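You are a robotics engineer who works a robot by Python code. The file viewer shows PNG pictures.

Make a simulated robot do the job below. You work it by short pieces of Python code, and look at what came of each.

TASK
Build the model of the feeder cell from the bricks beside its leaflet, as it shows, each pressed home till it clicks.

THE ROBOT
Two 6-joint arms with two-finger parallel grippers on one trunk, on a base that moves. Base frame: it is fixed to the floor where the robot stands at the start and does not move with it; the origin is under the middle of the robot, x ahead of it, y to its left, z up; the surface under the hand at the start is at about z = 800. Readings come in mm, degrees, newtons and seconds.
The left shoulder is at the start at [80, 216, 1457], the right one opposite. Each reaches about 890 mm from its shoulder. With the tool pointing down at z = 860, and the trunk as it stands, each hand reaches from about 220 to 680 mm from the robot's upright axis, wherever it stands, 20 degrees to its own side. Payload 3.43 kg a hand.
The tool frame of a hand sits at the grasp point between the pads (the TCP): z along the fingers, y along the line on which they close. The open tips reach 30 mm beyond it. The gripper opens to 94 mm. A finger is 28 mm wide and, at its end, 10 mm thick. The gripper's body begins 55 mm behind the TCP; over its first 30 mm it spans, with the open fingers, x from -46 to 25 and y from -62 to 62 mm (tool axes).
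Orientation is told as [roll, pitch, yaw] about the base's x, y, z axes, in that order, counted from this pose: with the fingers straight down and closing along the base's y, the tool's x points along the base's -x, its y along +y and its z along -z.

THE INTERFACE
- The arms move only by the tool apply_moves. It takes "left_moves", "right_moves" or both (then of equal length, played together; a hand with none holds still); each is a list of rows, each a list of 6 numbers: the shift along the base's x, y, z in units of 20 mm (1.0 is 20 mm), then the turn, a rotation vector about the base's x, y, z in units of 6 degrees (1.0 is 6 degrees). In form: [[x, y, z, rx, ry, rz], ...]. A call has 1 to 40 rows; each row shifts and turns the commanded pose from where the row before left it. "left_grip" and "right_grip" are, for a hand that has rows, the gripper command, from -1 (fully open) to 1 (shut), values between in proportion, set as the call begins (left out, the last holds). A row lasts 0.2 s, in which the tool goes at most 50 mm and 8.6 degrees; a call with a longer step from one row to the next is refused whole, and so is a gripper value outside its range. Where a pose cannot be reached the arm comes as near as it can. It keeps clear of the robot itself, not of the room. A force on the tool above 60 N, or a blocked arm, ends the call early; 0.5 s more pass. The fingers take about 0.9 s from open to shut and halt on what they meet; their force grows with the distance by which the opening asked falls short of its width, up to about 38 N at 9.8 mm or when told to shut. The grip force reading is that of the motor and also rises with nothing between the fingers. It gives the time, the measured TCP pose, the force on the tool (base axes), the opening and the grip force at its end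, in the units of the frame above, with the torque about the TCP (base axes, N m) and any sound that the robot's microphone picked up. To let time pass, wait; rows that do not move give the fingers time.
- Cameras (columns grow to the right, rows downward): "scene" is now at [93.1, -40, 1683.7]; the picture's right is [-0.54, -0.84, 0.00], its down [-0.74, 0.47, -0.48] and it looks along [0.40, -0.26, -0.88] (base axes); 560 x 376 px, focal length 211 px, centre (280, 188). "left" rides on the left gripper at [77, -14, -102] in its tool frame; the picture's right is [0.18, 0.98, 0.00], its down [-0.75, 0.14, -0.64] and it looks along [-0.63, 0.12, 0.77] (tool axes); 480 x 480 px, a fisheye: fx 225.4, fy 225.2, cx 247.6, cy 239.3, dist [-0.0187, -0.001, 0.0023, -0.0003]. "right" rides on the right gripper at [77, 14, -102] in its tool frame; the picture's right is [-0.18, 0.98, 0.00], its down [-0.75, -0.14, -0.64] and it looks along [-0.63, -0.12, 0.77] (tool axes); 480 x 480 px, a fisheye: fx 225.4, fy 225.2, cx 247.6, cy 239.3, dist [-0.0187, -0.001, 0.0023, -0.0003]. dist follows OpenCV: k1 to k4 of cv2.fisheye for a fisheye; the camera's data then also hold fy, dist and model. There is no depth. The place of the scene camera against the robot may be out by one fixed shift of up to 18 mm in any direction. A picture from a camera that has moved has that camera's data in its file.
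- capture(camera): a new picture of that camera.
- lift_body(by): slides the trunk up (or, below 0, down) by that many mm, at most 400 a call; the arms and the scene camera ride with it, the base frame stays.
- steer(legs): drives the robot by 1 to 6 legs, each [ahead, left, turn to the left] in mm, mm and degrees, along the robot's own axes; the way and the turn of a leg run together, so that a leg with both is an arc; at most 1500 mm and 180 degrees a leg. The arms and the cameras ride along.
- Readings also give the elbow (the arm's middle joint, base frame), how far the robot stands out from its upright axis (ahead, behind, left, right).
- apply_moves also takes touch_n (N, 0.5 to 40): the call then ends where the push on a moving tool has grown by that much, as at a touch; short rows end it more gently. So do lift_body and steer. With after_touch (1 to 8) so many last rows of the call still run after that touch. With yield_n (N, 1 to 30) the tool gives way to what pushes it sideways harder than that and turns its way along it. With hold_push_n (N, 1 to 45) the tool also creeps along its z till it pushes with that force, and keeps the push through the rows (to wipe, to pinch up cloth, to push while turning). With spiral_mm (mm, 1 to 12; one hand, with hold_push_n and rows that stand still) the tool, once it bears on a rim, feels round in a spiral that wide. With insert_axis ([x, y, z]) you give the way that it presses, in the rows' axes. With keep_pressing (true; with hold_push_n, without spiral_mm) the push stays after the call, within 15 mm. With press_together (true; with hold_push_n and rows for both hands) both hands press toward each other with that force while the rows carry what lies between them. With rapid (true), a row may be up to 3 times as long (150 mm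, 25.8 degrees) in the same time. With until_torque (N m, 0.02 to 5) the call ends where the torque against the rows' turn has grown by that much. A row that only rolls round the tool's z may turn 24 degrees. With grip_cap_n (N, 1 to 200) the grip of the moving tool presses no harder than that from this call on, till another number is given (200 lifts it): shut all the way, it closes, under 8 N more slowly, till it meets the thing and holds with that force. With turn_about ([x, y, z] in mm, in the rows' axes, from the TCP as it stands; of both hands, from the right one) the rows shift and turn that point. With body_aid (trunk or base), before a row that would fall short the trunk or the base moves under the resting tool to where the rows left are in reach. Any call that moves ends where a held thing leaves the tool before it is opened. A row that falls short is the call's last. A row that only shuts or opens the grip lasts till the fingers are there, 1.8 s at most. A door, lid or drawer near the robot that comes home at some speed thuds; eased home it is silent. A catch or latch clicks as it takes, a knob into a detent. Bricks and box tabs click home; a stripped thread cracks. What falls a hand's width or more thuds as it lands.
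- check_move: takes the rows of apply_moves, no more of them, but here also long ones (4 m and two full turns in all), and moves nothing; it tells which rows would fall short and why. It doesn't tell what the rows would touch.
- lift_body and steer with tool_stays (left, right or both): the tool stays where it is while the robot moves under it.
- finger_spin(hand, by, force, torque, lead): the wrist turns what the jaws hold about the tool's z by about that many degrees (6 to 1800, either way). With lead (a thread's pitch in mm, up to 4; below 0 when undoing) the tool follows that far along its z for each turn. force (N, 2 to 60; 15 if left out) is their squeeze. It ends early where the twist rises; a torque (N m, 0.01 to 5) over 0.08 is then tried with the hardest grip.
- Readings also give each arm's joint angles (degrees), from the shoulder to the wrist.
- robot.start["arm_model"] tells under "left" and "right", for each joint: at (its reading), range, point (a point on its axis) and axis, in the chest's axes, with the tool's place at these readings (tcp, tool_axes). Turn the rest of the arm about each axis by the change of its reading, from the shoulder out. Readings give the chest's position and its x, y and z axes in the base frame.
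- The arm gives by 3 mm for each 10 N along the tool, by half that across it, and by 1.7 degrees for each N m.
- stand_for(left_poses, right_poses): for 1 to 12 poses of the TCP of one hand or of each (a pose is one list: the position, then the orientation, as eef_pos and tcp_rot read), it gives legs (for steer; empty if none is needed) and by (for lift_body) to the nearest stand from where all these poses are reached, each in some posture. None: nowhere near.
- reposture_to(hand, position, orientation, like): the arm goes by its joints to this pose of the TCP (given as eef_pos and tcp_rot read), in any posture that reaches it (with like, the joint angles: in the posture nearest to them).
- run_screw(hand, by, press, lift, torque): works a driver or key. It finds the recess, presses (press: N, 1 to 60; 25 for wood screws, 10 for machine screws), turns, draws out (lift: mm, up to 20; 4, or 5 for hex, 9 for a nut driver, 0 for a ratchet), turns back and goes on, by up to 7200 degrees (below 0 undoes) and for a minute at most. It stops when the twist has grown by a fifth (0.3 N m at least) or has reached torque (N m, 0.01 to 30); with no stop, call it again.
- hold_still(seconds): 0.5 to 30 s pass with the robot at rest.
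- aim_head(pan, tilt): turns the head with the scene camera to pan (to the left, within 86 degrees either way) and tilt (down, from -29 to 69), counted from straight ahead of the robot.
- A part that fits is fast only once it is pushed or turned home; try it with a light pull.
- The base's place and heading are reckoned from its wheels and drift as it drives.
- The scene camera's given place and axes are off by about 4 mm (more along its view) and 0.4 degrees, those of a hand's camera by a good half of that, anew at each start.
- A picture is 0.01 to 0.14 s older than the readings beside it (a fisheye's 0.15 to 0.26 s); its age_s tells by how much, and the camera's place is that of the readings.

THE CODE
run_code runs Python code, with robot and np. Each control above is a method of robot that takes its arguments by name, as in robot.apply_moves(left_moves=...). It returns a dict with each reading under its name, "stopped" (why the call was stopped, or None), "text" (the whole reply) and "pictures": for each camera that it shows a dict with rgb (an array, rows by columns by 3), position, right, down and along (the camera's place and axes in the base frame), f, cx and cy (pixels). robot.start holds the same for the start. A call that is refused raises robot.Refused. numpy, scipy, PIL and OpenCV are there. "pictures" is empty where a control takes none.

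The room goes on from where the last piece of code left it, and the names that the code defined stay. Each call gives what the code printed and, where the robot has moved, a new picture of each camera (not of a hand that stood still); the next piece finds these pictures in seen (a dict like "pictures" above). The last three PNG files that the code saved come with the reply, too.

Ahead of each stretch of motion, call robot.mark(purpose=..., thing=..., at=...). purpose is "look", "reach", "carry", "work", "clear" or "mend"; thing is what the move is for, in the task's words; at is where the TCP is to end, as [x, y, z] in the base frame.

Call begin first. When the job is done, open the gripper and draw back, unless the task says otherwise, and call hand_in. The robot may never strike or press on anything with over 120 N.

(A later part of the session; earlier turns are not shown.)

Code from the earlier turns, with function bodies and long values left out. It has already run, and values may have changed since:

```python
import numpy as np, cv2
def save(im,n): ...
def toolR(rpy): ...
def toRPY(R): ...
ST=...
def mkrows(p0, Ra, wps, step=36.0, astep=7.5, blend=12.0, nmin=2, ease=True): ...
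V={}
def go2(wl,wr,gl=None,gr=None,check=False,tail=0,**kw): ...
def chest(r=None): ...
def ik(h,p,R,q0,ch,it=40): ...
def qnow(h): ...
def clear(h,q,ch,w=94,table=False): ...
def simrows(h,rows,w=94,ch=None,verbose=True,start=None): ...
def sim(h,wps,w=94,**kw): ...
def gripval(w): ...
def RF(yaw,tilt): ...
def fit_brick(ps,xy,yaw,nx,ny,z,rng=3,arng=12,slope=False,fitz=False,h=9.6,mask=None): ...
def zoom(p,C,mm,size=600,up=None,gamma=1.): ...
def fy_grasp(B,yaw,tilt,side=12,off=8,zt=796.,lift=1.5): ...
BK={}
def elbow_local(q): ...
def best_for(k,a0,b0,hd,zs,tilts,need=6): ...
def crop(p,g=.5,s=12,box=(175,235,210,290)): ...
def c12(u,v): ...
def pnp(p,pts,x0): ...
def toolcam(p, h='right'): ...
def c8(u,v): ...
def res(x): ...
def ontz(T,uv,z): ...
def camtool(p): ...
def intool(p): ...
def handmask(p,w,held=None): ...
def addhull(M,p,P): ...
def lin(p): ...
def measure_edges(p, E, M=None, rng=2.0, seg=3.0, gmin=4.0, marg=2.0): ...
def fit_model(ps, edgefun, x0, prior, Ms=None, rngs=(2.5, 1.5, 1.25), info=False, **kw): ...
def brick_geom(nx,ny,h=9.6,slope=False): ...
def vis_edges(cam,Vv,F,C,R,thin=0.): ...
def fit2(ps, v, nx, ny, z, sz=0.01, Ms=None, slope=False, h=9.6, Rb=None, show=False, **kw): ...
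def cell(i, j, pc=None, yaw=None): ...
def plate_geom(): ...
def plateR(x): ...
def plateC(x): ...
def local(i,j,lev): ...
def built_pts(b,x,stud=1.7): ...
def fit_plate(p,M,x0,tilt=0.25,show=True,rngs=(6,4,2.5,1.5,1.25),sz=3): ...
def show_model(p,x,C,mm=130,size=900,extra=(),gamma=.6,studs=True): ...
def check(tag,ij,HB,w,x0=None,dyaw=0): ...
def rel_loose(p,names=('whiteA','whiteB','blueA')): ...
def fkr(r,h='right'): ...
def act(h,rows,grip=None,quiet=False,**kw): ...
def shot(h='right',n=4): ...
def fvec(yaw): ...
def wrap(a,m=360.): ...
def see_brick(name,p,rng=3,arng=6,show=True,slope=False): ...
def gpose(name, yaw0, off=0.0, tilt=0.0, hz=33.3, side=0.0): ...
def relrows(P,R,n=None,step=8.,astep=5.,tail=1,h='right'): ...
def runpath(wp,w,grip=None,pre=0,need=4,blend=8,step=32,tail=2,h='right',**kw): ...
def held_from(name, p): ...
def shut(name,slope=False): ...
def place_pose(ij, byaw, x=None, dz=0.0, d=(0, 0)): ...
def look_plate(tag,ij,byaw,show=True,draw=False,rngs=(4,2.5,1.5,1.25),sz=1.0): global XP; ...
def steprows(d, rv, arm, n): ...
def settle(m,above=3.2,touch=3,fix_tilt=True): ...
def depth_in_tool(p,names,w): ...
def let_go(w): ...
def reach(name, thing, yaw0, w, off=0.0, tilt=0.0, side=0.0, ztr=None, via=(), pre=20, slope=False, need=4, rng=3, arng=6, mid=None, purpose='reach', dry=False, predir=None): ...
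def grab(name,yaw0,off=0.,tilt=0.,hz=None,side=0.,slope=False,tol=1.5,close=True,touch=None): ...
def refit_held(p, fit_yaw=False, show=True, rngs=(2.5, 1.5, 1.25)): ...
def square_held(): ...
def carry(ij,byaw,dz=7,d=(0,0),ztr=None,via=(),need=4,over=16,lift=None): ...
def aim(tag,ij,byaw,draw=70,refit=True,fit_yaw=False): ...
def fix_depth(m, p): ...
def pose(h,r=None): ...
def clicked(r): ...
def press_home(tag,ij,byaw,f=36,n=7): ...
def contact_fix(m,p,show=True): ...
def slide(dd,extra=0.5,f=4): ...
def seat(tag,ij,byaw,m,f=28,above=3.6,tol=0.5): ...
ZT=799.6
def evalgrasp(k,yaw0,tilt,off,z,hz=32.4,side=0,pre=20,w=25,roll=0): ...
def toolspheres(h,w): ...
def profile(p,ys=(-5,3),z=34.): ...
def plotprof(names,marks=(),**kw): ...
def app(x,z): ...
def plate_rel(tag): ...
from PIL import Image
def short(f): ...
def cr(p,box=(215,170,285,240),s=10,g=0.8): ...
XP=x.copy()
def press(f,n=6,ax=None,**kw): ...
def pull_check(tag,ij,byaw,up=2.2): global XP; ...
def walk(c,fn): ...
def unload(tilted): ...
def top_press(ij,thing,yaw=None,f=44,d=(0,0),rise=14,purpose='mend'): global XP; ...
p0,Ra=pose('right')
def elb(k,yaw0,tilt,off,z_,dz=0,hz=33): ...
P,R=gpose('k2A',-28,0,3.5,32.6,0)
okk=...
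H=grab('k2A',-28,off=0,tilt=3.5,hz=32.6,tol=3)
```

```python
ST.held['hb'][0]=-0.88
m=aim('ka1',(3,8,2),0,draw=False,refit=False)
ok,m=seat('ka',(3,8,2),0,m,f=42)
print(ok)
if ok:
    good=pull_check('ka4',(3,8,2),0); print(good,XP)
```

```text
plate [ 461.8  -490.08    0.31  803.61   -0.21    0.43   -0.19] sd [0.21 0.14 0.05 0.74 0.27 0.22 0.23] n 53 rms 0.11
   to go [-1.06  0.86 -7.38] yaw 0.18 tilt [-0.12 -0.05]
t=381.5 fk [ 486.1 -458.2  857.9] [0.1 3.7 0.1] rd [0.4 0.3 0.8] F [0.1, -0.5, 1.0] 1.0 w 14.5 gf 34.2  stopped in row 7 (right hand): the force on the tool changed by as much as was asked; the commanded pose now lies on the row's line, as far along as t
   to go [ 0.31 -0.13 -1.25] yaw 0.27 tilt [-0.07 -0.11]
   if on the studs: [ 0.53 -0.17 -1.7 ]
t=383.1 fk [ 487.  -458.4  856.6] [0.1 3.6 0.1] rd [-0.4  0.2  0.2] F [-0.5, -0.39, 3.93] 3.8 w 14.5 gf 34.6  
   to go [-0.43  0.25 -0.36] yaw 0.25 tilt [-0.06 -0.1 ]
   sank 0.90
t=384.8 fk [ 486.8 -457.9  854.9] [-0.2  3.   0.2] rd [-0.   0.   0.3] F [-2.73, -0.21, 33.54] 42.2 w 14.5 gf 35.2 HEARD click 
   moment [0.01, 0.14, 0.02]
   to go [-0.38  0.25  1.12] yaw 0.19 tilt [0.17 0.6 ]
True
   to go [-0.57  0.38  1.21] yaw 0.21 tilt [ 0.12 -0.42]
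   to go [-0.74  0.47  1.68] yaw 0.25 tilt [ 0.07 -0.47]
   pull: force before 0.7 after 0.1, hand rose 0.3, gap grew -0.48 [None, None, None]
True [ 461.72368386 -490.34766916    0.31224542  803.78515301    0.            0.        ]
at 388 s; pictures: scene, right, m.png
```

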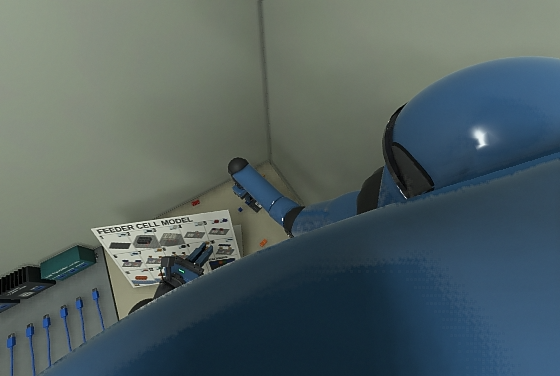

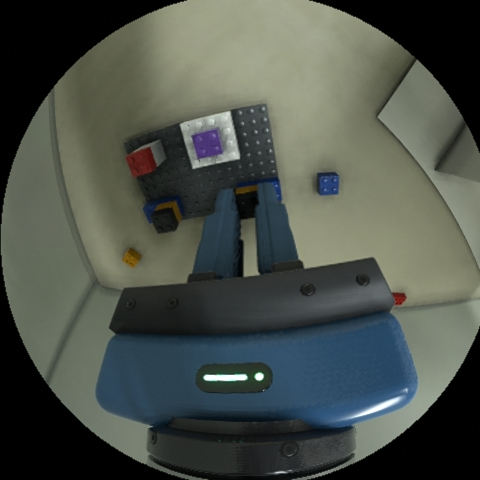

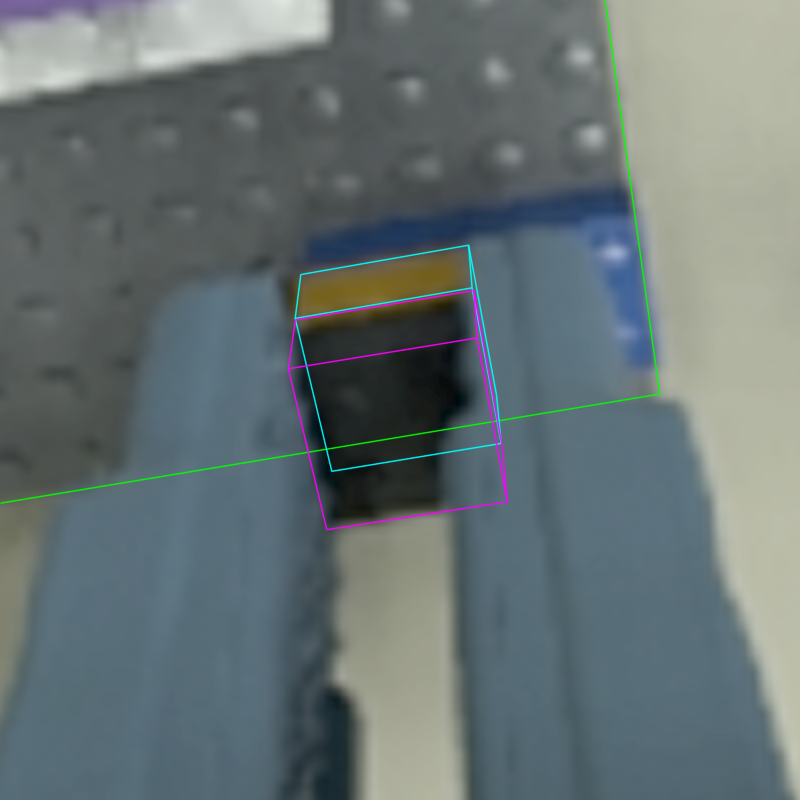

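```python
print(np.round(pose('left')[0],1),np.round(toRPY(pose('left')[1]),1),qnow('left'))
short(RF); short(go2); short(simrows); short(fy_grasp)
ch0=chest()
res_=[]
for X_,Y_ in ((300,-434),(290,-425),(310,-420),(285,-410),(330,-420),(262,-310),(275,-300)):
    for yaw_ in (-50,-60,-72,-85,-100):
        R=toolR([0,60,yaw_+180]); P=np.array([X_,Y_,828.])-28*R[:,2]*[1,1,0]*0
        P=np.array([X_,Y_,0])-26*np.array([*fvec(yaw_)[:2],0])+[0,0,828.]
        q,e=ik('left',P,R,qnow('left'),ch0); c=clear('left',q,ch0,15,True)
        print((X_,Y_),yaw_,round(e,1),sorted([(round(v_),k_) for k_,v_ in c.items()])[:3],np.round(q))
```

```text
[ 379.1 -177.7 1016.5] [ -0.4  60.3 107.7] [  9.6 -34.3 126.3  57.1 -69.6 104.6]
RF: toolR 0 tilt, yaw blist3 C1 FLIP @ return_value

go2: None ->best; pose 'left' C1 unpack_sequence2 ->pl, Rl; pose 'right' C1 unpack_sequence2 ->pr, Rr; mkrows pl, Rl wl C3 ->a; mkrows pr, Rr wr C3 ->b; max len a C1 len b C1 C2 ->n; mkrows pl, Rl wl, n ('nmin',) C4 0.0 blist1 6 * blist1 tail * + ->a; mkrows pr, Rr wr, n ('nmin',) C4 0.0 blist1 6 * blist1 tail * + ->b; check to_bool jif_false19 robot check_move|self a, b ('left_moves', 'right_moves') C2 return_value gl jif_none4 gl, kw 'left_grip' ->; gr jif_none4 gr, kw 'right_grip' ->; robot apply_moves () a, b ('left_moves', 'right_moves') bconst_key_map2 kw dict_merge1 C1 ->r, r; ST ->last; brief r 'left' C2 ; brief r 'right' C2 ; r return_value

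simrows: ch copy1 to_bool jif_true10 ; chest C0 ->ch; pose h C1 unpack_sequence2 ->p, R; qnow h C1 ->q; start to_bool jif_false5 start unpack_sequence3 ->p, R; ->q; bmap0 ->worst; 0 ->emax; blist0 ->qs; enumerate rows C1 get_iter for_iter217 unpack_sequence2 ->i, r; p 20 np array|self r None 3 binary_slice C1 * + ->p; Rot from_rotvec|self 6 np array|self r 3 None binary_slice C1 * True ('degrees',) C2 as_matrix|self C0 R @ ->R; ik h, p R, q ch C5 unpack_sequence2 ->q, e; max emax, e C2 ->emax, qs; append|self q C1 ; clear h, q ch, w C4 items|self C0 get_iter for_iter48 unpack_sequence2 ->k; ->d; d worst get|self k (1000000000.0,) C2 0 [] bool(<) jif_true2 jump_backward33 round d C1 i btuple2 worst, k ->; jump_backward50 end_for ; jump_backward219 end_for ; sorted worst items|self C0 <code object <lambda> at 0x7f38b2981610, file "<string>", line 69> make_function ('key',) C2 None 4 binary_slice ->ws; verbose to_bool jif_false48 print 'clearance' ws 'ikerr %.1f' emax % 'q' np round|self q C1 'n' len rows C1 C7 ; ws 0 [] 1 [] 0 [] emax, p R, q btuple3 btuple3 return_value

fy_grasp: np array|self np cos|self np radians|self yaw 90 + C1 C1 np sin|self np radians|self yaw 90 + C1 C1 0 blist3 C1 ->s; grasp_pose np array|self B 0 [] B 1 [] 0 blist3 C1 side, s * - yaw, tilt zt, off lift ('zt', 'off', 'lift') C6 unpack_sequence2 ->p, R; p, R FLIP @ btuple2 return_value

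(300, -434) -50 354.1 [(7, 'body-table'), (43, 'box-table'), (56, 'flange-table')] [-75.  -3.  68. -73. -37. 172.]
(300, -434) -60 322.2 [(10, 'body-table'), (39, 'box-table'), (56, 'flange-table')] [-69.  -7.  71. -72. -23. 172.]
(300, -434) -72 155.9 [(8, 'body-table'), (15, 'box-table'), (41, 'flange-leaf')] [-60.  -8.  73. -35.  -6. 172.]
(300, -434) -85 0.0 [(10, 'flange-leaf'), (16, 'box-table'), (33, 'body-table')] [-50.  -7.  72.  70. -17. 101.]
(300, -434) -100 0.0 [(-23, 'flange-leaf'), (1, 'fore-leaf'), (16, 'box-table')] [-41.  -3.  67.  73. -38.  86.]
(290, -425) -50 357.1 [(7, 'body-table'), (43, 'box-table'), (56, 'flange-table')] [-78.  -5.  69. -73. -39. 172.]
(290, -425) -60 327.6 [(9, 'body-table'), (40, 'box-table'), (56, 'flange-table')] [-71.  -8.  73. -73. -25. 172.]
(290, -425) -72 195.2 [(6, 'body-table'), (19, 'box-table'), (45, 'box-leaf')] [-62. -10.  74. -45.  -7. 172.]
(290, -425) -85 0.0 [(16, 'box-table'), (18, 'flange-leaf'), (26, 'body-leaf')] [-52.  -9.  74.  70. -16. 102.]
(290, -425) -100 0.0 [(-18, 'flange-leaf'), (13, 'fore-leaf'), (16, 'box-table')] [-41.  -5.  70.  73. -37.  86.]
(310, -420) -50 350.5 [(7, 'body-table'), (42, 'box-table'), (56, 'flange-table')] [-73.  -6.  70. -73. -35. 172.]
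(310, -420) -60 316.1 [(10, 'body-table'), (38, 'box-table'), (44, 'box-leaf')] [-67.  -9.  73. -72. -21. 172.]
(310, -420) -72 73.1 [(12, 'box-table'), (18, 'body-leaf'), (19, 'body-table')] [-57. -10.  74. -12.  -4. 172.]
(310, -420) -85 0.0 [(-1, 'flange-leaf'), (16, 'box-table'), (24, 'body-leaf')] [-47.  -9.  73.  72. -20.  98.]
(310, -420) -100 0.0 [(-34, 'flange-leaf'), (2, 'fore-leaf'), (16, 'box-table')] [-37.  -4.  68.  73. -41.  85.]
(285, -410) -50 359.1 [(6, 'body-table'), (43, 'box-table'), (56, 'cam-table')] [-79.  -7.  72. -73. -40. 172.]
(285, -410) -60 331.4 [(9, 'body-table'), (40, 'box-table'), (53, 'box-leaf')] [-72. -10.  75. -73. -26. 172.]
(285, -410) -72 207.7 [(6, 'body-table'), (21, 'box-table'), (35, 'box-leaf')] [-62. -12.  77. -48.  -7. 172.]
(285, -410) -85 0.0 [(12, 'body-leaf'), (16, 'box-table'), (18, 'flange-leaf')] [-51. -12.  76.  71. -16. 101.]
(285, -410) -100 0.0 [(-14, 'flange-leaf'), (16, 'box-table'), (20, 'body-leaf')] [-41.  -8.  72.  73. -38.  86.]
(330, -420) -50 343.3 [(8, 'body-table'), (41, 'box-table'), (47, 'box-leaf')] [-69.  -5.  70. -73. -32. 172.]
(330, -420) -60 300.7 [(9, 'body-table'), (36, 'box-leaf'), (36, 'box-table')] [-62.  -8.  73. -69. -17. 172.]
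(330, -420) -72 0.0 [(10, 'flange-leaf'), (16, 'box-table'), (21, 'body-leaf')] [-53.  -9.  73.  27.  -5. 152.]
(330, -420) -85 0.0 [(-18, 'flange-leaf'), (16, 'box-table'), (24, 'cam-leaf')] [-43.  -7.  72.  73. -23.  95.]
(330, -420) -100 0.0 [(-35, 'flange-leaf'), (-12, 'fore-leaf'), (2, 'fore-strut')] [-34.  -2.  66.  73. -43.  83.]
(262, -310) -50 387.3 [(5, 'body-table'), (45, 'cam-table'), (46, 'finger-leaf')] [-90. -21.  82. -74. -49. 172.]
(262, -310) -60 0.0 [(16, 'box-table'), (33, 'body-table'), (41, 'finger-leaf')] [-81. -24.  85. 100.  32.  99.]
(262, -310) -72 0.0 [(16, 'box-table'), (33, 'body-leaf'), (33, 'body-table')] [-64. -26.  86.  88.   8.  96.]
(262, -310) -85 0.0 [(14, 'body-leaf'), (16, 'box-table'), (21, 'finger-leaf')] [-44. -26.  85.  84. -21.  83.]
(262, -310) -100 0.0 [(0, 'body-leaf'), (12, 'box-leaf'), (13, 'finger-leaf')] [-28. -21.  83.  74. -48.  78.]
(275, -300) -50 0.0 [(16, 'box-table'), (29, 'finger-leaf'), (33, 'body-table')] [-86. -22.  84. 105.  46. 102.]
(275, -300) -60 0.0 [(16, 'box-table'), (25, 'finger-leaf'), (33, 'body-table')] [-76. -26.  85.  98.  28.  99.]
(275, -300) -72 0.0 [(16, 'box-table'), (21, 'finger-leaf'), (29, 'body-leaf')] [-57. -27.  86.  59.   2. 122.]
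(275, -300) -85 0.0 [(10, 'finger-leaf'), (11, 'body-leaf'), (16, 'box-table')] [-37. -26.  86.  82. -27.  82.]
(275, -300) -100 0.0 [(0, 'body-leaf'), (0, 'finger-leaf'), (9, 'box-leaf')] [-23. -21.  83.  72. -52.  76.]
at 388 s; pictures: none, as the robot has not moved
```

```python
for X_,Y_,yaw_ in ((280,-425,-86),(275,-428,-88),(280,-430,-88),(275,-425,-90)):
    R=toolR([0,60,yaw_+180]); P=np.array([X_,Y_,0])-26*np.array([*fvec(yaw_)[:2],0])+[0,0,828.]
    wl=[(np.array([290,-235,990.]),toolR([0,60,100])),(P+[-12,35,75],R),(P+[0,0,25],R),(P+[0,0,6],R)]
    print(X_,Y_,yaw_,np.round(P)); sim('left',wl,15)
    pl,Rl=pose('left'); print('   ',robot.check_move(left_moves=mkrows(pl,Rl,wl))['text'][:200])
```

```text
280 -425 -86 [ 278. -399.  828.]
clearance [('body-leaf', (18, 9)), ('flange-leaf', (26, 11)), ('box-leaf', (40, 9)), ('finger-leaf', (45, 5))] ikerr 0.0 q [-53. -10.  76.  66. -16. 107.] n 12
    every row is in reach
275 -428 -88 [ 274. -402.  828.]
clearance [('body-leaf', (21, 9)), ('flange-leaf', (27, 11)), ('box-leaf', (43, 9)), ('finger-leaf', (46, 4))] ikerr 0.0 q [-53. -10.  75.  67. -18. 104.] n 12
    every row is in reach
280 -430 -88 [ 279. -404.  828.]
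clearance [('body-leaf', (19, 9)), ('flange-leaf', (23, 11)), ('box-leaf', (41, 9)), ('finger-leaf', (45, 4))] ikerr 0.0 q [-52.  -9.  75.  68. -18. 103.] n 12
    every row is in reach
275 -425 -90 [ 275. -399.  828.]
clearance [('body-leaf', (17, 9)), ('flange-leaf', (22, 11)), ('box-leaf', (38, 9)), ('finger-leaf', (46, 4))] ikerr 0.0 q [-51. -10.  75.  69. -21. 100.] n 12
    every row is in reach
at 388 s; pictures: scene
```

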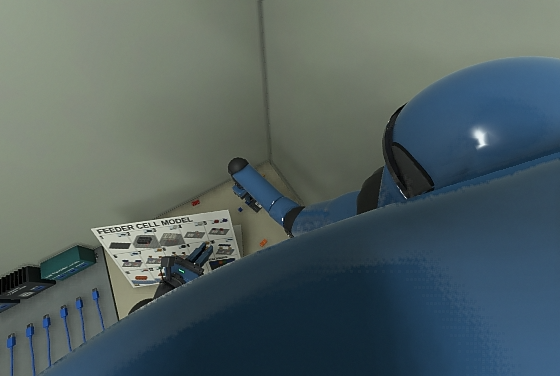

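```python
let_go(24)
HZ=33.0
reach('yel2','yellow 2x2',-57,24,off=0,tilt=0,ztr=878)
H=grab('yel2',-57,off=0,tilt=0,hz=33.0,tol=3)
if H:
    square_held(); print(H['hb'])
    for by in (0,90,-90,180): print(by,np.round(toRPY(place_pose((11,8,3),by)[1]),1))
```

```text
clearance [('body-back', (15, 10)), ('box-back', (20, 10)), ('body-right', (26, 10)), ('fore-back', (32, 10))] ikerr 0.0 q [  5.  30.  47.   0. -76.  36.] n 13
t=391.8 fk [ 531.7 -591.8  852.9] [ -0.1   0.1 -57.4] rd [ 0.1 -0.1 -0.4] F [0.24, -0.38, 0.0] -0.3 w 23.8 gf 0.1  
   fit [ 532.92 -592.27  -57.2   799.6    -0.08] sd [0.07 0.09 0.74 0.01 0.08] n 24 rms 0.18
t=393.3 fk [ 533.5 -593.2  833.2] [ -0.    0.1 -57.5] rd [ 1.  -0.1  0.4] F [-0.04, -0.15, -0.08] 0.7 w 23.8 gf 0.0  
   fit [ 533.66 -593.08  -58.07  799.6     0.1 ] sd [0.08 0.1  0.84 0.01 0.09] n 24 rms 0.17
   brick in tool [-0.07  0.25 33.63] yaw off -0.61
t=394.5 fk [ 534.  -593.3  833.4] [ -0.1   0.1 -57.5] rd [0.8 0.  0.3] F [-0.09, -0.06, -0.11] 0.3 w 15.7 gf 7.4  
   fit [ 534.31 -594.02  -59.    799.6    -0.02] sd [4.35 2.62 2.66 0.01 0.18] n 7 rms 0.14
   held [-0.8  -0.03 33.83] yaw off -1.53
[-0.80485597 -0.18       33.83189554]
0 [0.  0.1 0.3]
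90 [ 0.   0.1 90.3]
-90 [  0.    0.1 -89.7]
180 [   0.     0.1 -179.7]
at 395 s; pictures: scene, right, f.png, g.png
```

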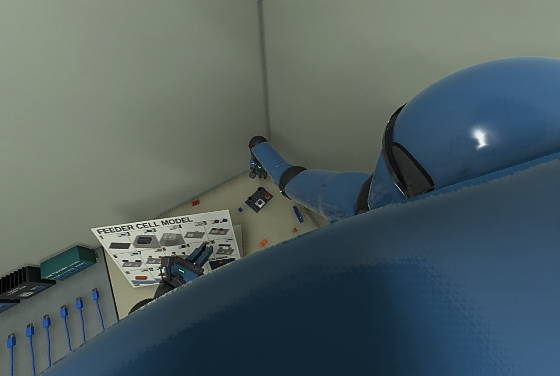

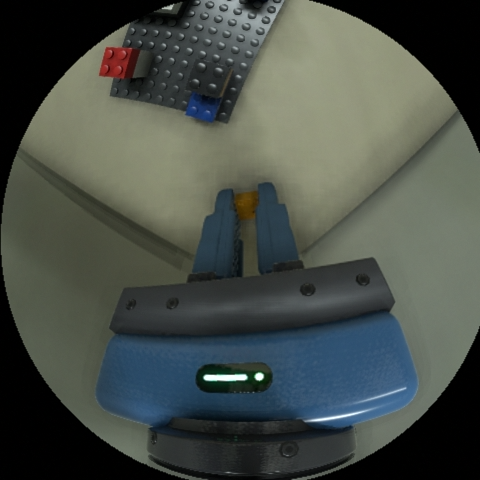

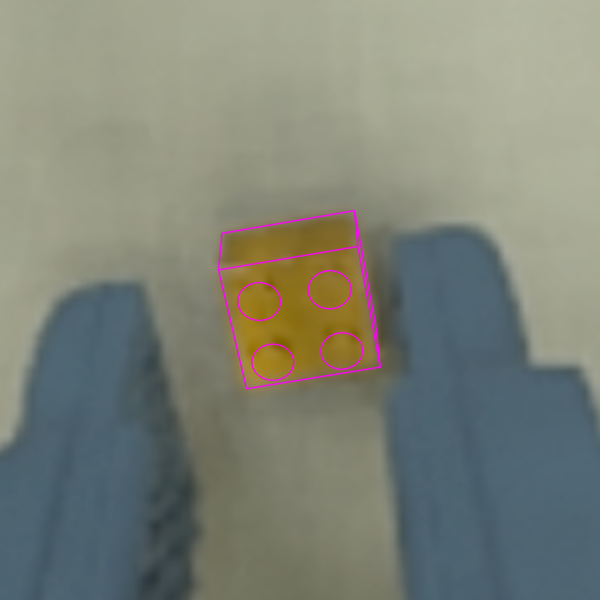

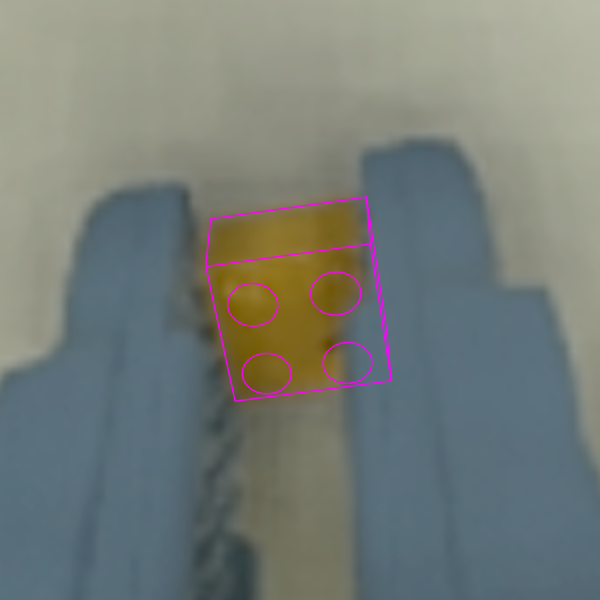

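```python
ST.held['hb']=np.array([-0.4,-0.18,33.75])
carry((11,8,3),0,dz=6,over=7,lift=(-8,10,36))
m=aim('y21',(11,8,3),0,draw=60,refit=False)
print(refit_held(V['y21'])[1])
```

```text
clearance [('body-back', (14, 0)), ('box-back', (19, 0)), ('body-right', (26, 0)), ('fore-back', (31, 0))] ikerr 0.0 q [ -1.  15.  73.  -0. -88. -16.] n 14
t=397.4 fk [ 484.5 -521.3  871. ] [ 0.2 -0.1  0.2] rd [ 0.3 -0.3 -0.4] F [0.27, 0.28, -0.03] 0.4 w 15.1 gf 38.1  
   plate [ 460.29 -490.74    0.14  804.32   -0.01    0.58   -0.65] sd [0.29 0.1  0.07 0.82 0.26 0.28 0.29] n 65 rms 0.16
   to go [-0.33 -1.34 -4.33] yaw -0.04 tilt [-0.19  0.16]
   held refit [-0.2  -0.    0.06] sd [0.06 0.01 0.08] n 13 rms 0.27
[-0.20161922 -0.00002086  0.06219746]
at 397 s; pictures: scene, right, m.png
```

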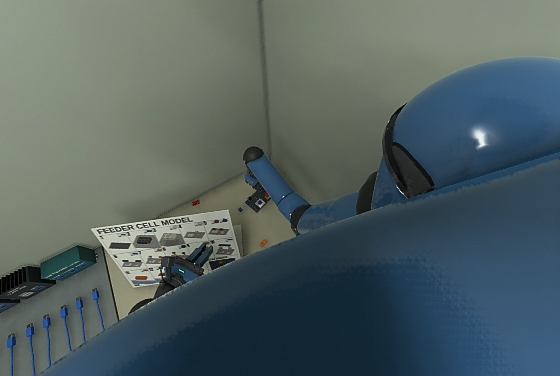

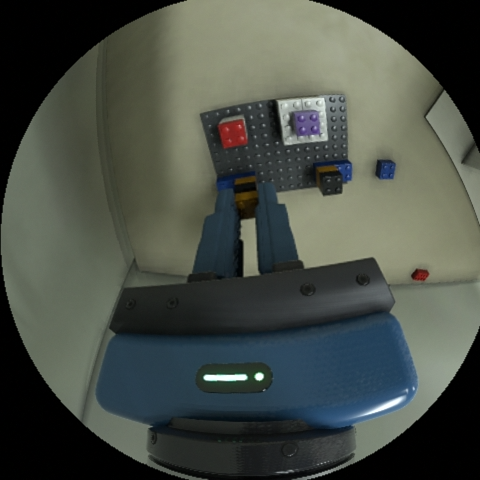

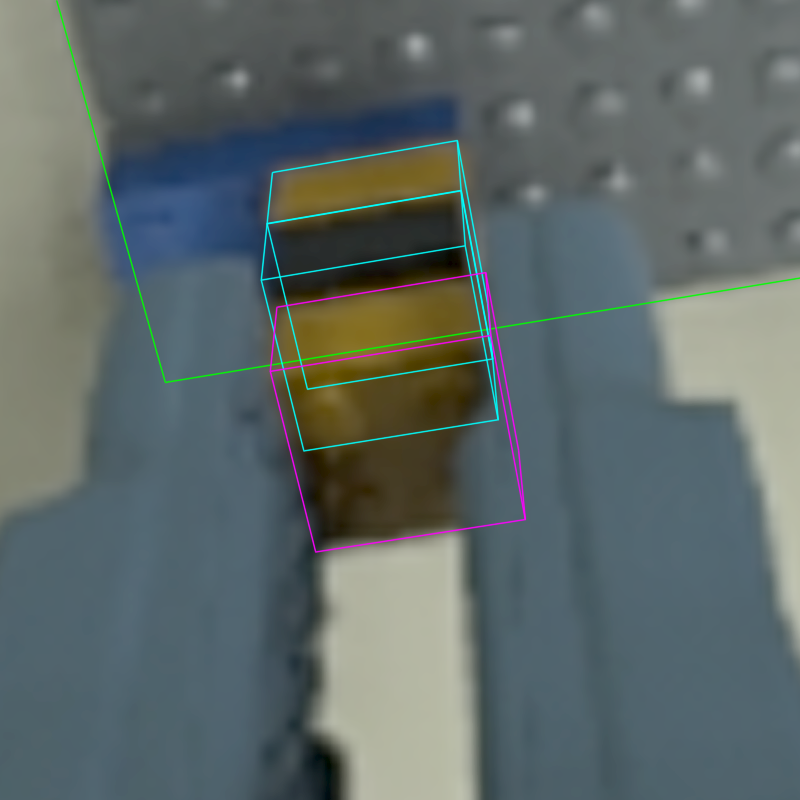

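```python
m=look_plate('y21',(11,8,3),0,draw=False,sz=0.3)
ok,m=seat('y2',(11,8,3),0,m,f=42)
print(ok)
if ok:
    good=pull_check('y24',(11,8,3),0); print(good,XP)
```

```text
plate [ 460.73 -490.67    0.11  803.09    0.02    0.97   -0.23] sd [0.16 0.09 0.07 0.44 0.27 0.25 0.15] n 66 rms 0.14
   to go [ 0.29 -1.3  -5.75] yaw -0.07 tilt [-0.19  0.16]
t=399.5 fk [ 486.3 -522.4  865.7] [ 0.2 -0.   0. ] rd [ 1.2  0.6 -0.5] F [-0.2, -0.3, -0.3] -0.3 w 15.1 gf 38.7  stopped in row 8 (right hand): the force on the tool changed by as much as was asked; the commanded pose now lies on the row's line, as far along as t
   to go [-0.75 -0.38  0.55] yaw -0.16 tilt [-0.19  0.11]
   if on the studs: [ 0.54 -0.6  -1.7 ]
t=401.3 fk [ 487.1 -522.8  865.4] [ 0.2 -0.   0.1] rd [ 1.2  0.3 -0.7] F [-1.18, 0.37, 3.86] 4.2 w 15.1 gf 37.8  
   to go [-0.87 -0.12  1.16] yaw -0.10 tilt [-0.19  0.12]
   sank 0.61
t=403.0 fk [ 486.  -522.3  862.4] [ 0.1 -1.1  0.1] rd [-0.2 -0.7 -0.3] F [-1.76, 1.66, 32.52] 42.5 w 15.1 gf 38.3 HEARD click 
   moment [0.08, 0.08, -0.02]
   to go [-1.18 -0.12  3.56] yaw -0.14 tilt [-0.05  1.14]
True
   to go [-1.29 -0.18  3.4 ] yaw -0.10 tilt [-0.07  0.21]
   to go [-1.57 -0.19  4.14] yaw -0.13 tilt [-0.13  0.2 ]
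   pull: force before 2.0 after -0.5, hand rose 1.1, gap grew -0.74 [None, None, None]
True [ 462.3894238  -492.52855151    0.02381657  804.14164679    0.            0.        ]
at 406 s; pictures: scene, right, m.png
```

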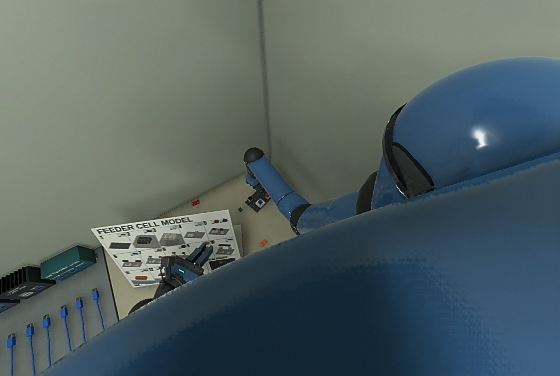

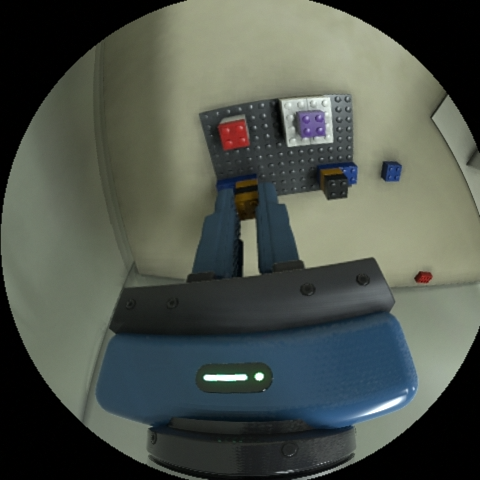

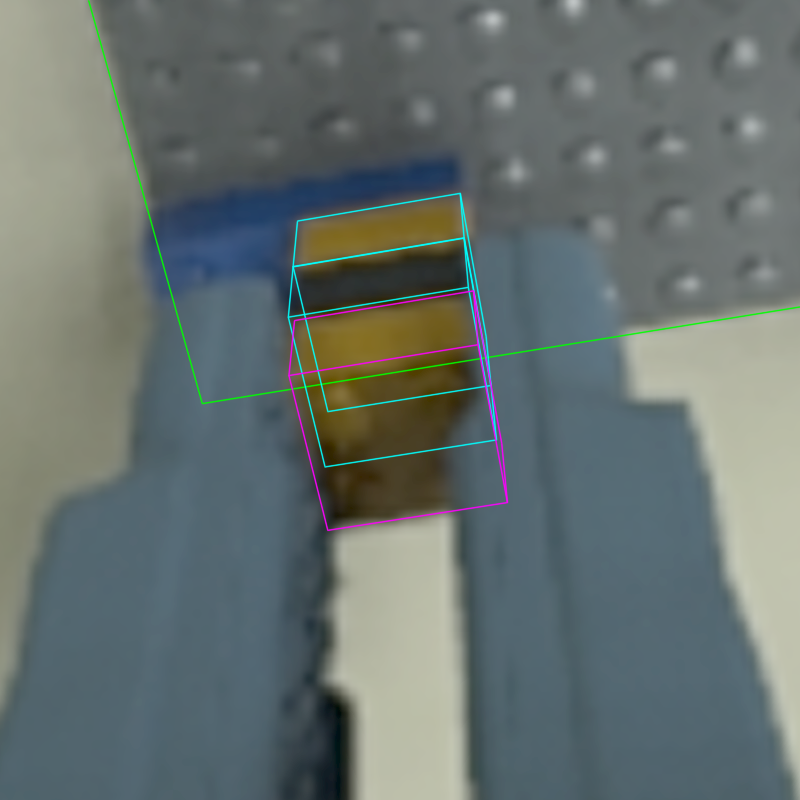

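```python
let_go(24)
X_,Y_,yaw_=277,-429,-88
RL=toolR([0,60,yaw_+180]); PL=np.array([X_,Y_,0])-26*np.array([*fvec(yaw_)[:2],0])+[0,0,828.]
wl=[(np.array([288,-235,990.]),toolR([0,60,100])),(PL+[-12,35,75],RL),(PL+[0,0,25],RL),(PL+[0,0,6],RL)]
p0,Ra=pose('right'); wr=[(p0+[0,0,26],Ra)]
mm_=sim('left',wl,15)
t_=go2(wl,wr,check=True,tail=1)['text']; print(t_[:200])
if mm_[0]>10 and 'every row' in t_:
    robot.mark(purpose='carry',thing='yellow 2x2',at=list(PL))
    r=go2(wl,wr,tail=2)
    pl_=shot('left',n=4)
    save(np.asarray(Image.fromarray(pl_['rgb']).crop((150,130,350,330)).resize((800,800),Image.BICUBIC)),'z1.png')
```

```text
clearance [('body-leaf', (20, 9)), ('flange-leaf', (25, 11)), ('box-leaf', (42, 9)), ('finger-leaf', (46, 0))] ikerr 0.0 q [-52. -10.  75.  67. -18. 104.] n 12
every row is in reach
t=410.9 left [ 276.2 -404.   832.3] [-0.2 59.9 91.8] F [0.3, -0.1, -0.5] M [-0.01, 0.03, -0.05] w 14.9 gf 24.2 stop None
    left joints allow a turn about the tool's z of: [270.0, -70.0] | right joints allow a turn about the tool's z of: [180.0, -150.0]
t=410.9 right [ 487.3 -523.2  888.7] [ 0.1 -0.1  0.1] F [0.4, -0.6, -0.2] M [-0.02, 0.0, 0.01] w 23.5 gf 0.0 stop None
    left joints allow a turn about the tool's z of: [270.0, -70.0] | right joints allow a turn about the tool's z of: [180.0, -150.0]
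at 411 s; pictures: scene, right, left, z1.png
```

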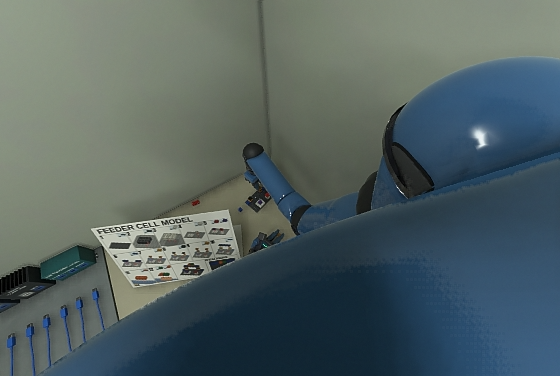

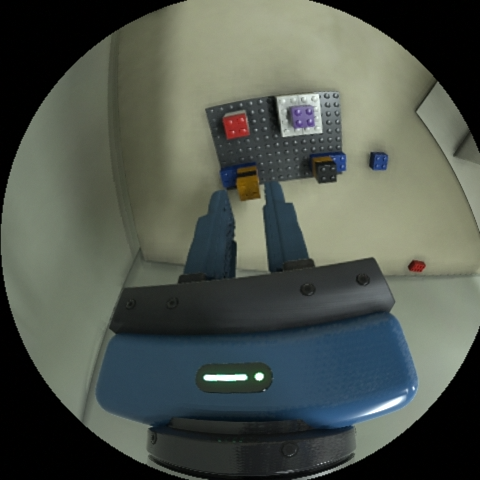

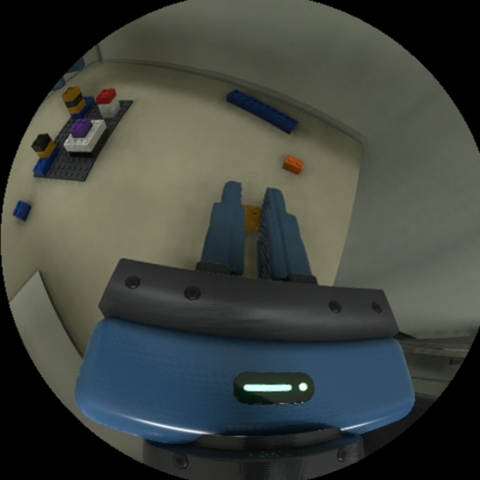

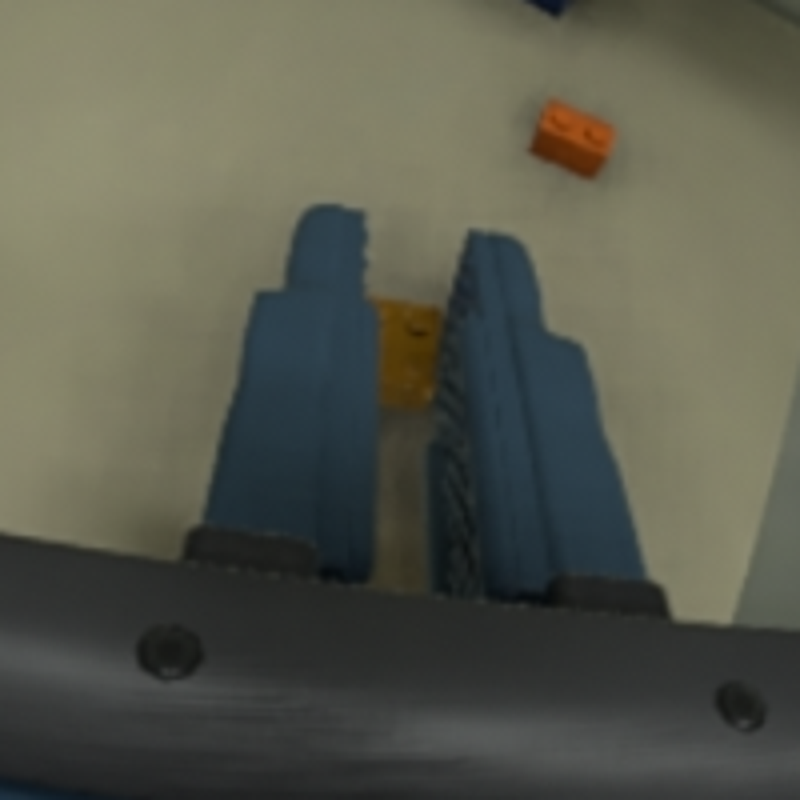

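```python
r=act('left',[[0,0,-0.05,0,0,0]]*10,touch_n=2)
print(r['stopped'])
if r['stopped']:
    pk=np.array([270,-190,1000.])
    robot.mark(purpose='clear',thing='yellow 2x2',at=list(pk))
    act('left',[[0.0]*6]*2,grip=gripval(28))
    V['Lside']=shot('left',n=8)
    pl,Rl=pose('left')
    wl=[(pl+[0,6,28],Rl),(pl+[-14,45,85],Rl),(pk,toolR([0,60,100]))]
    mm_=sim('left',wl,28); rows=mkrows(pl,Rl,wl); t_=robot.check_move(left_moves=rows)['text']; print(t_[:100])
    if mm_[0]>10 and 'every row' in t_: act('left',rows)
    Cp=plateC(XP)+[0,0,15]
    save(zoom(V['Lside'],Cp,150,1000,up=np.array([0,0,1.]),gamma=0.7)['rgb'],'z1.png')
```

```text
t=412.8 fk [ 276.4 -404.1  828.7] [-0.  60.  92.1] rd [ 0.2 -0.6  0. ] F [-0.2, 0.3, 1.2] 1.2 w 14.9 gf 24.8  stopped in row 7 (left hand): the force on the tool changed by as much as was asked; the commanded pose now lies on the row's line, as far along as th
stopped in row 7 (left hand): the force on the tool changed by as much as was asked; the commanded pose now lies on the row's line, as far along as the tool got
t=413.8 fk [ 276.6 -404.5  828.6] [-0.1 60.  92. ] rd [ 0.1 -0.2 -0.2] F [0.07, -0.09, 0.43] -0.7 w 28.0 gf 0.0  
clearance [('body-leaf', (20, 1)), ('flange-leaf', (27, 0)), ('box-leaf', (41, 1)), ('finger-leaf', (52, 6))] ikerr 0.0 q [ -5. -48. 128.  61. -58.  97.] n 11
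every row is in reach
t=416.4 fk [ 268.5 -188.3 1001. ] [ 0.2 59.8 99.8] rd [ 0.1 -0.2  0. ] F [-0.2, -0.7, -0.1] -0.1 w 28.0 gf 0.0
at 416 s; pictures: scene, left, z1.png
```

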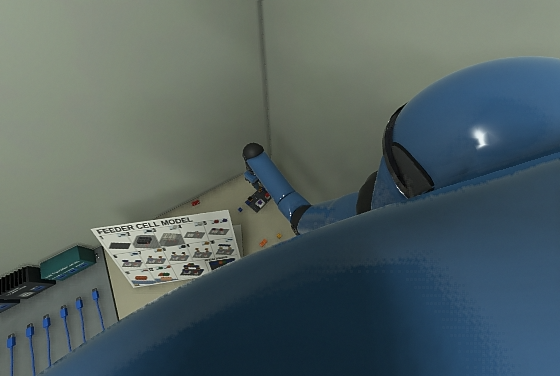

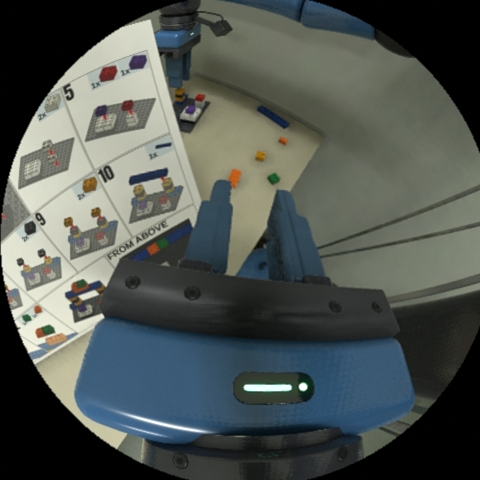

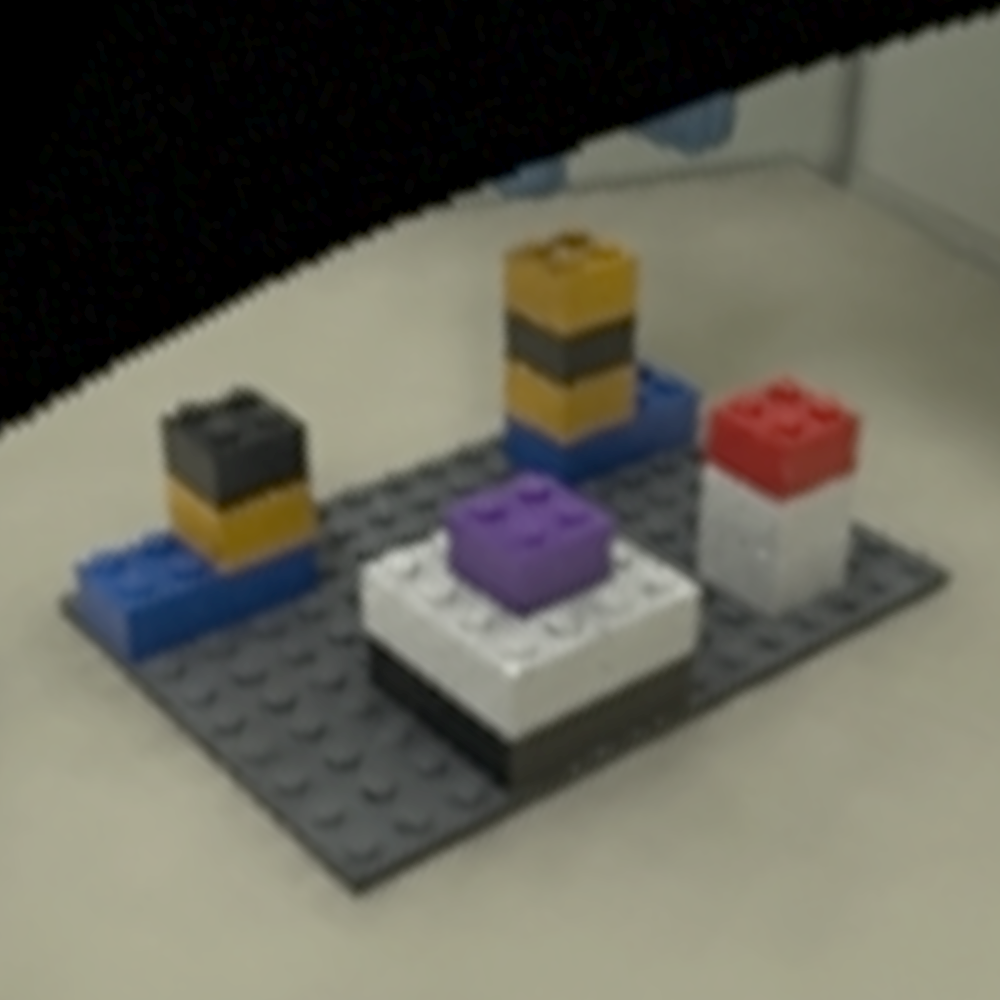

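```python
pl_=shot('left',n=4)
v_=fit_brick([pl_],[277,-429],2,2,2,ZT,rng=10,arng=8); print(v_)
BK['yel4']=dict(BK['yel2']); BK['yel4']['v']=np.array(v_[0] if isinstance(v_,tuple) else v_,float)[:3].copy()
print(BK['yel4'])
if np.hypot(BK['yel4']['v'][0]-277,BK['yel4']['v'][1]+429)<12:
    HZ=33.0
    reach('yel4','yellow 2x2',2,24,off=0,tilt=0,ztr=890,rng=6,arng=8)
```

```text
[ 275.94211695 -426.44479006    1.68338408]
{'v': array([ 275.94211695, -426.44479006,    1.68338408]), 'nx': 2, 'ny': 2}
clearance [('upper-right', (54, 12)), ('fore-right', (60, 12)), ('body-right', (79, 0)), ('box-back', (91, 0))] ikerr 0.0 q [-11. -21. 108.   0. -87.  -7.] n 13
t=419.2 fk [ 276.5 -426.6  852.9] [ 0.2 -0.   1.6] rd [-0.7 -0.3  0.1] F [-0.21, 0.06, -0.16] 0.4 w 23.5 gf 0.1  
   fit [ 277.39 -422.64    1.39  799.6    -0.06] sd [0.09 0.19 1.29 0.01 0.11] n 17 rms 0.11
at 419 s; pictures: scene, right, f.png
```

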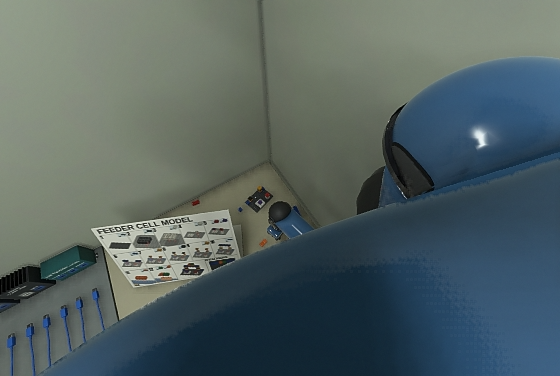

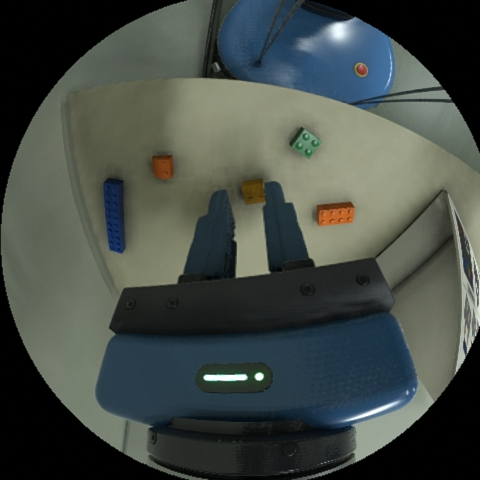

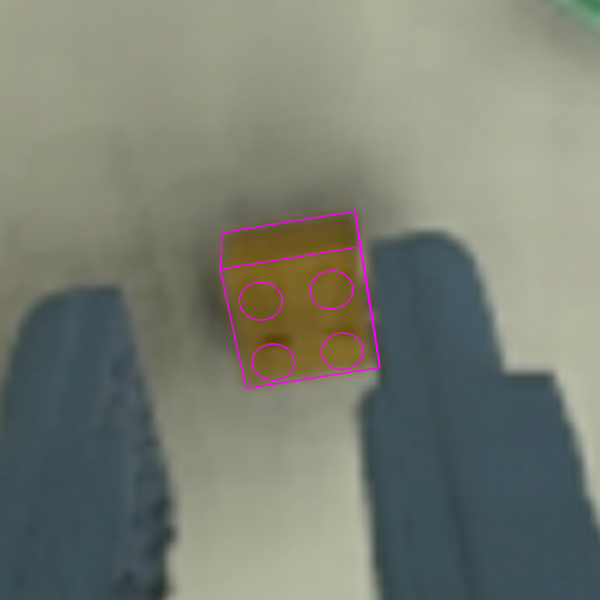

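```python
p=V['yel4_far']
for k in ('beam','green','orange'): print(k,end=''); see_brick(k,p,rng=3,arng=5)
H=grab('yel4',2,off=0,tilt=0,hz=33.0,tol=3)
if H:
    hb_pre=held_from('yel4',V['yel4_pre'])[0]
    square_held(); print(H['hb'])
    by=min((0,90,-90,180),key=lambda b_:abs(toRPY(place_pose((3,8,3),b_)[1])[2])); print(by)
    carry((3,8,3),by,dz=6,ztr=880,lift=(8,-1,30),via=[(np.array([390,-442,880.]),toolR([0,0,1]))])
    m=look_plate('y41',(3,8,3),by,draw=60,sz=0.3)
    print(refit_held(V['y41'])[1])
```

```text
beam   fit [ 279.15 -552.46  -27.09  799.6    -0.14] sd [0.09 0.06 0.11 0.01 0.04] n 90 rms 0.19
green   fit [ 243.44 -381.65   49.88  799.6    -0.2 ] sd [0.08 0.08 0.7  0.01 0.09] n 24 rms 0.36
orange   fit [ 307.07 -357.05   89.47  799.6    -0.2 ] sd [0.05 0.09 0.35 0.01 0.05] n 39 rms 0.23
t=420.8 fk [ 277.7 -422.2  832. ] [-0.5  0.1  1.6] rd [-0.9 -0.2 -0.4] F [0.14, -0.02, 0.05] 0.3 w 23.5 gf 0.1  
   fit [ 277.12 -421.71    0.53  799.6     0.04] sd [0.11 0.08 0.91 0.01 0.1 ] n 23 rms 0.27
   brick in tool [ 0.51  0.78 32.45] yaw off -1.04
t=423.3 fk [ 277.7 -422.1  831.6] [-0.4  0.2  1.6] rd [-0.5 -0.1 -0.3] F [-0.03, 0.12, 0.33] 0.5 w 15.3 gf 7.2  
   fit [ 276.7  -422.32   -2.05  799.6    -0.18] sd [0.27 4.99 3.02 0.01 0.17] n 5 rms 0.06
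   held [ 0.89  0.07 32.02] yaw off -3.61
[ 0.89414927 -0.18       32.01904909]
0
clearance [('upper-right', (53, 1)), ('fore-right', (59, 1)), ('body-leaf', (74, 4)), ('flange-leaf', (74, 6))] ikerr 0.0 q [ -9.  13.  76.  -0. -89.  -7.] n 13
t=426.0 fk [ 487.5 -461.2  871.7] [ 0.1 -0.  -0.2] rd [ 0.1 -0.  -0.2] F [-0.24, -0.09, -0.11] 0.2 w 14.6 gf 38.0  
   plate [ 462.3  -491.64    0.33  802.83   -0.25    0.42   -0.25] sd [0.11 0.09 0.06 0.29 0.27 0.2  0.11] n 57 rms 0.14
   to go [-0.27  1.94 -8.39] yaw 0.50 tilt [-0.1   0.18]
   held refit [ 0.11 -0.   -0.15] sd [0.08 0.01 0.1 ] n 12 rms 0.30
[ 0.11429322 -0.00005855 -0.14930454]
at 426 s; pictures: scene, right, g.png, m.png
```

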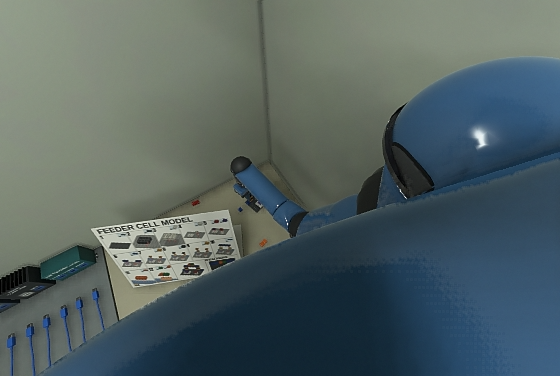

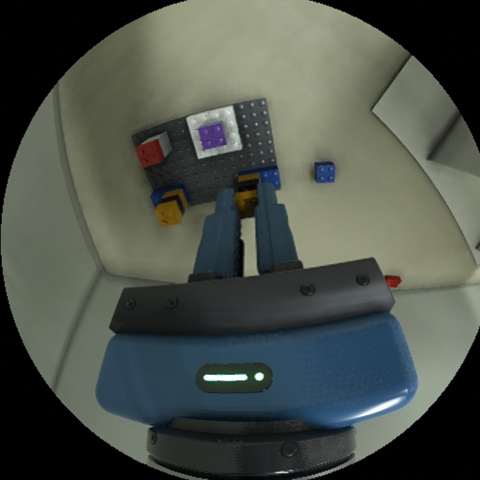

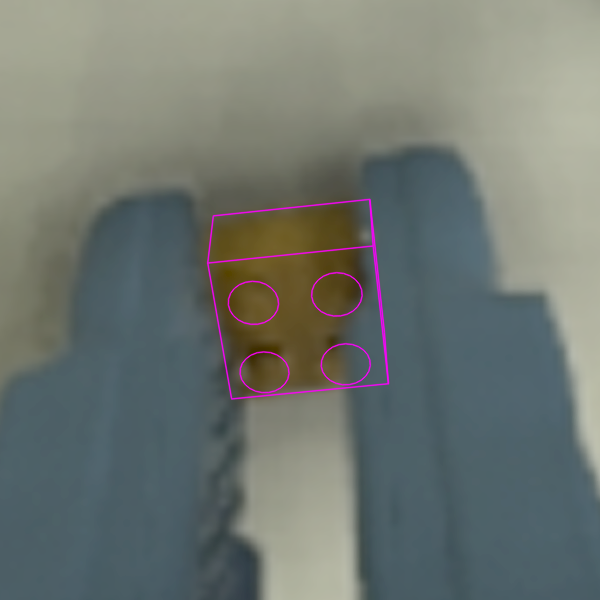

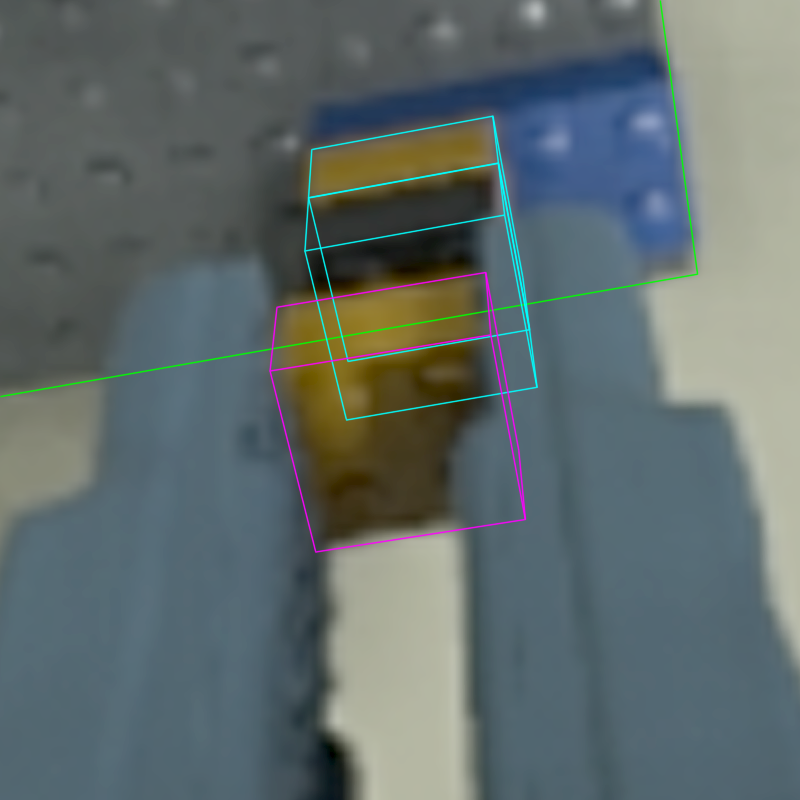

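```python
ok,m=seat('y4',(3,8,3),0,m,f=42)
print(ok)
if ok:
    good=pull_check('y44',(3,8,3),0); print(good,XP)
```

```text
t=427.5 fk [ 486.6 -458.8  865.2] [ 0.1 -0.   0.3] rd [-0.3 -0.1 -0. ] F [0.7, 0.7, 2.0] 2.0 w 14.6 gf 37.9  stopped in row 5 (right hand): the force on the tool changed by as much as was asked; the commanded pose now lies on the row's line, as far along as t
   to go [ 0.11 -0.82 -2.01] yaw -0.05 tilt [-0.1   0.18]
   if on the studs: [-0.06 -0.79 -1.7 ]
t=429.1 fk [ 486.9 -459.9  864.8] [ 0.1 -0.1  0.3] rd [-0.7 -0.3 -1. ] F [-0.15, -0.41, 2.88] 2.7 w 14.6 gf 38.4  
   to go [ 0.17  0.36 -1.49] yaw -0.12 tilt [-0.09  0.23]
   sank 0.52
t=430.7 fk [ 485.1 -461.2  864.6] [ 0.  -0.5  0.3] rd [-0.1  0.2 -0.3] F [-1.25, -0.1, 32.9] 42.4 w 14.6 gf 38.6 HEARD click 
   moment [0.05, 0.23, -0.02]
   to go [ 0.34  0.4  -0.62] yaw -0.13 tilt [-0.01  0.68]
True
   to go [ 0.28  0.33 -0.6 ] yaw -0.08 tilt [-0.29  0.19]
   to go [ 0.25  0.38 -0.64] yaw -0.07 tilt [-0.41  0.1 ]
   pull: force before 0.5 after -0.9, hand rose 0.7, gap grew 0.04 [None, None, None]
True [ 461.06390722 -492.50233013    0.19463635  803.25100604    0.            0.        ]
at 435 s; pictures: scene, right, m.png
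```

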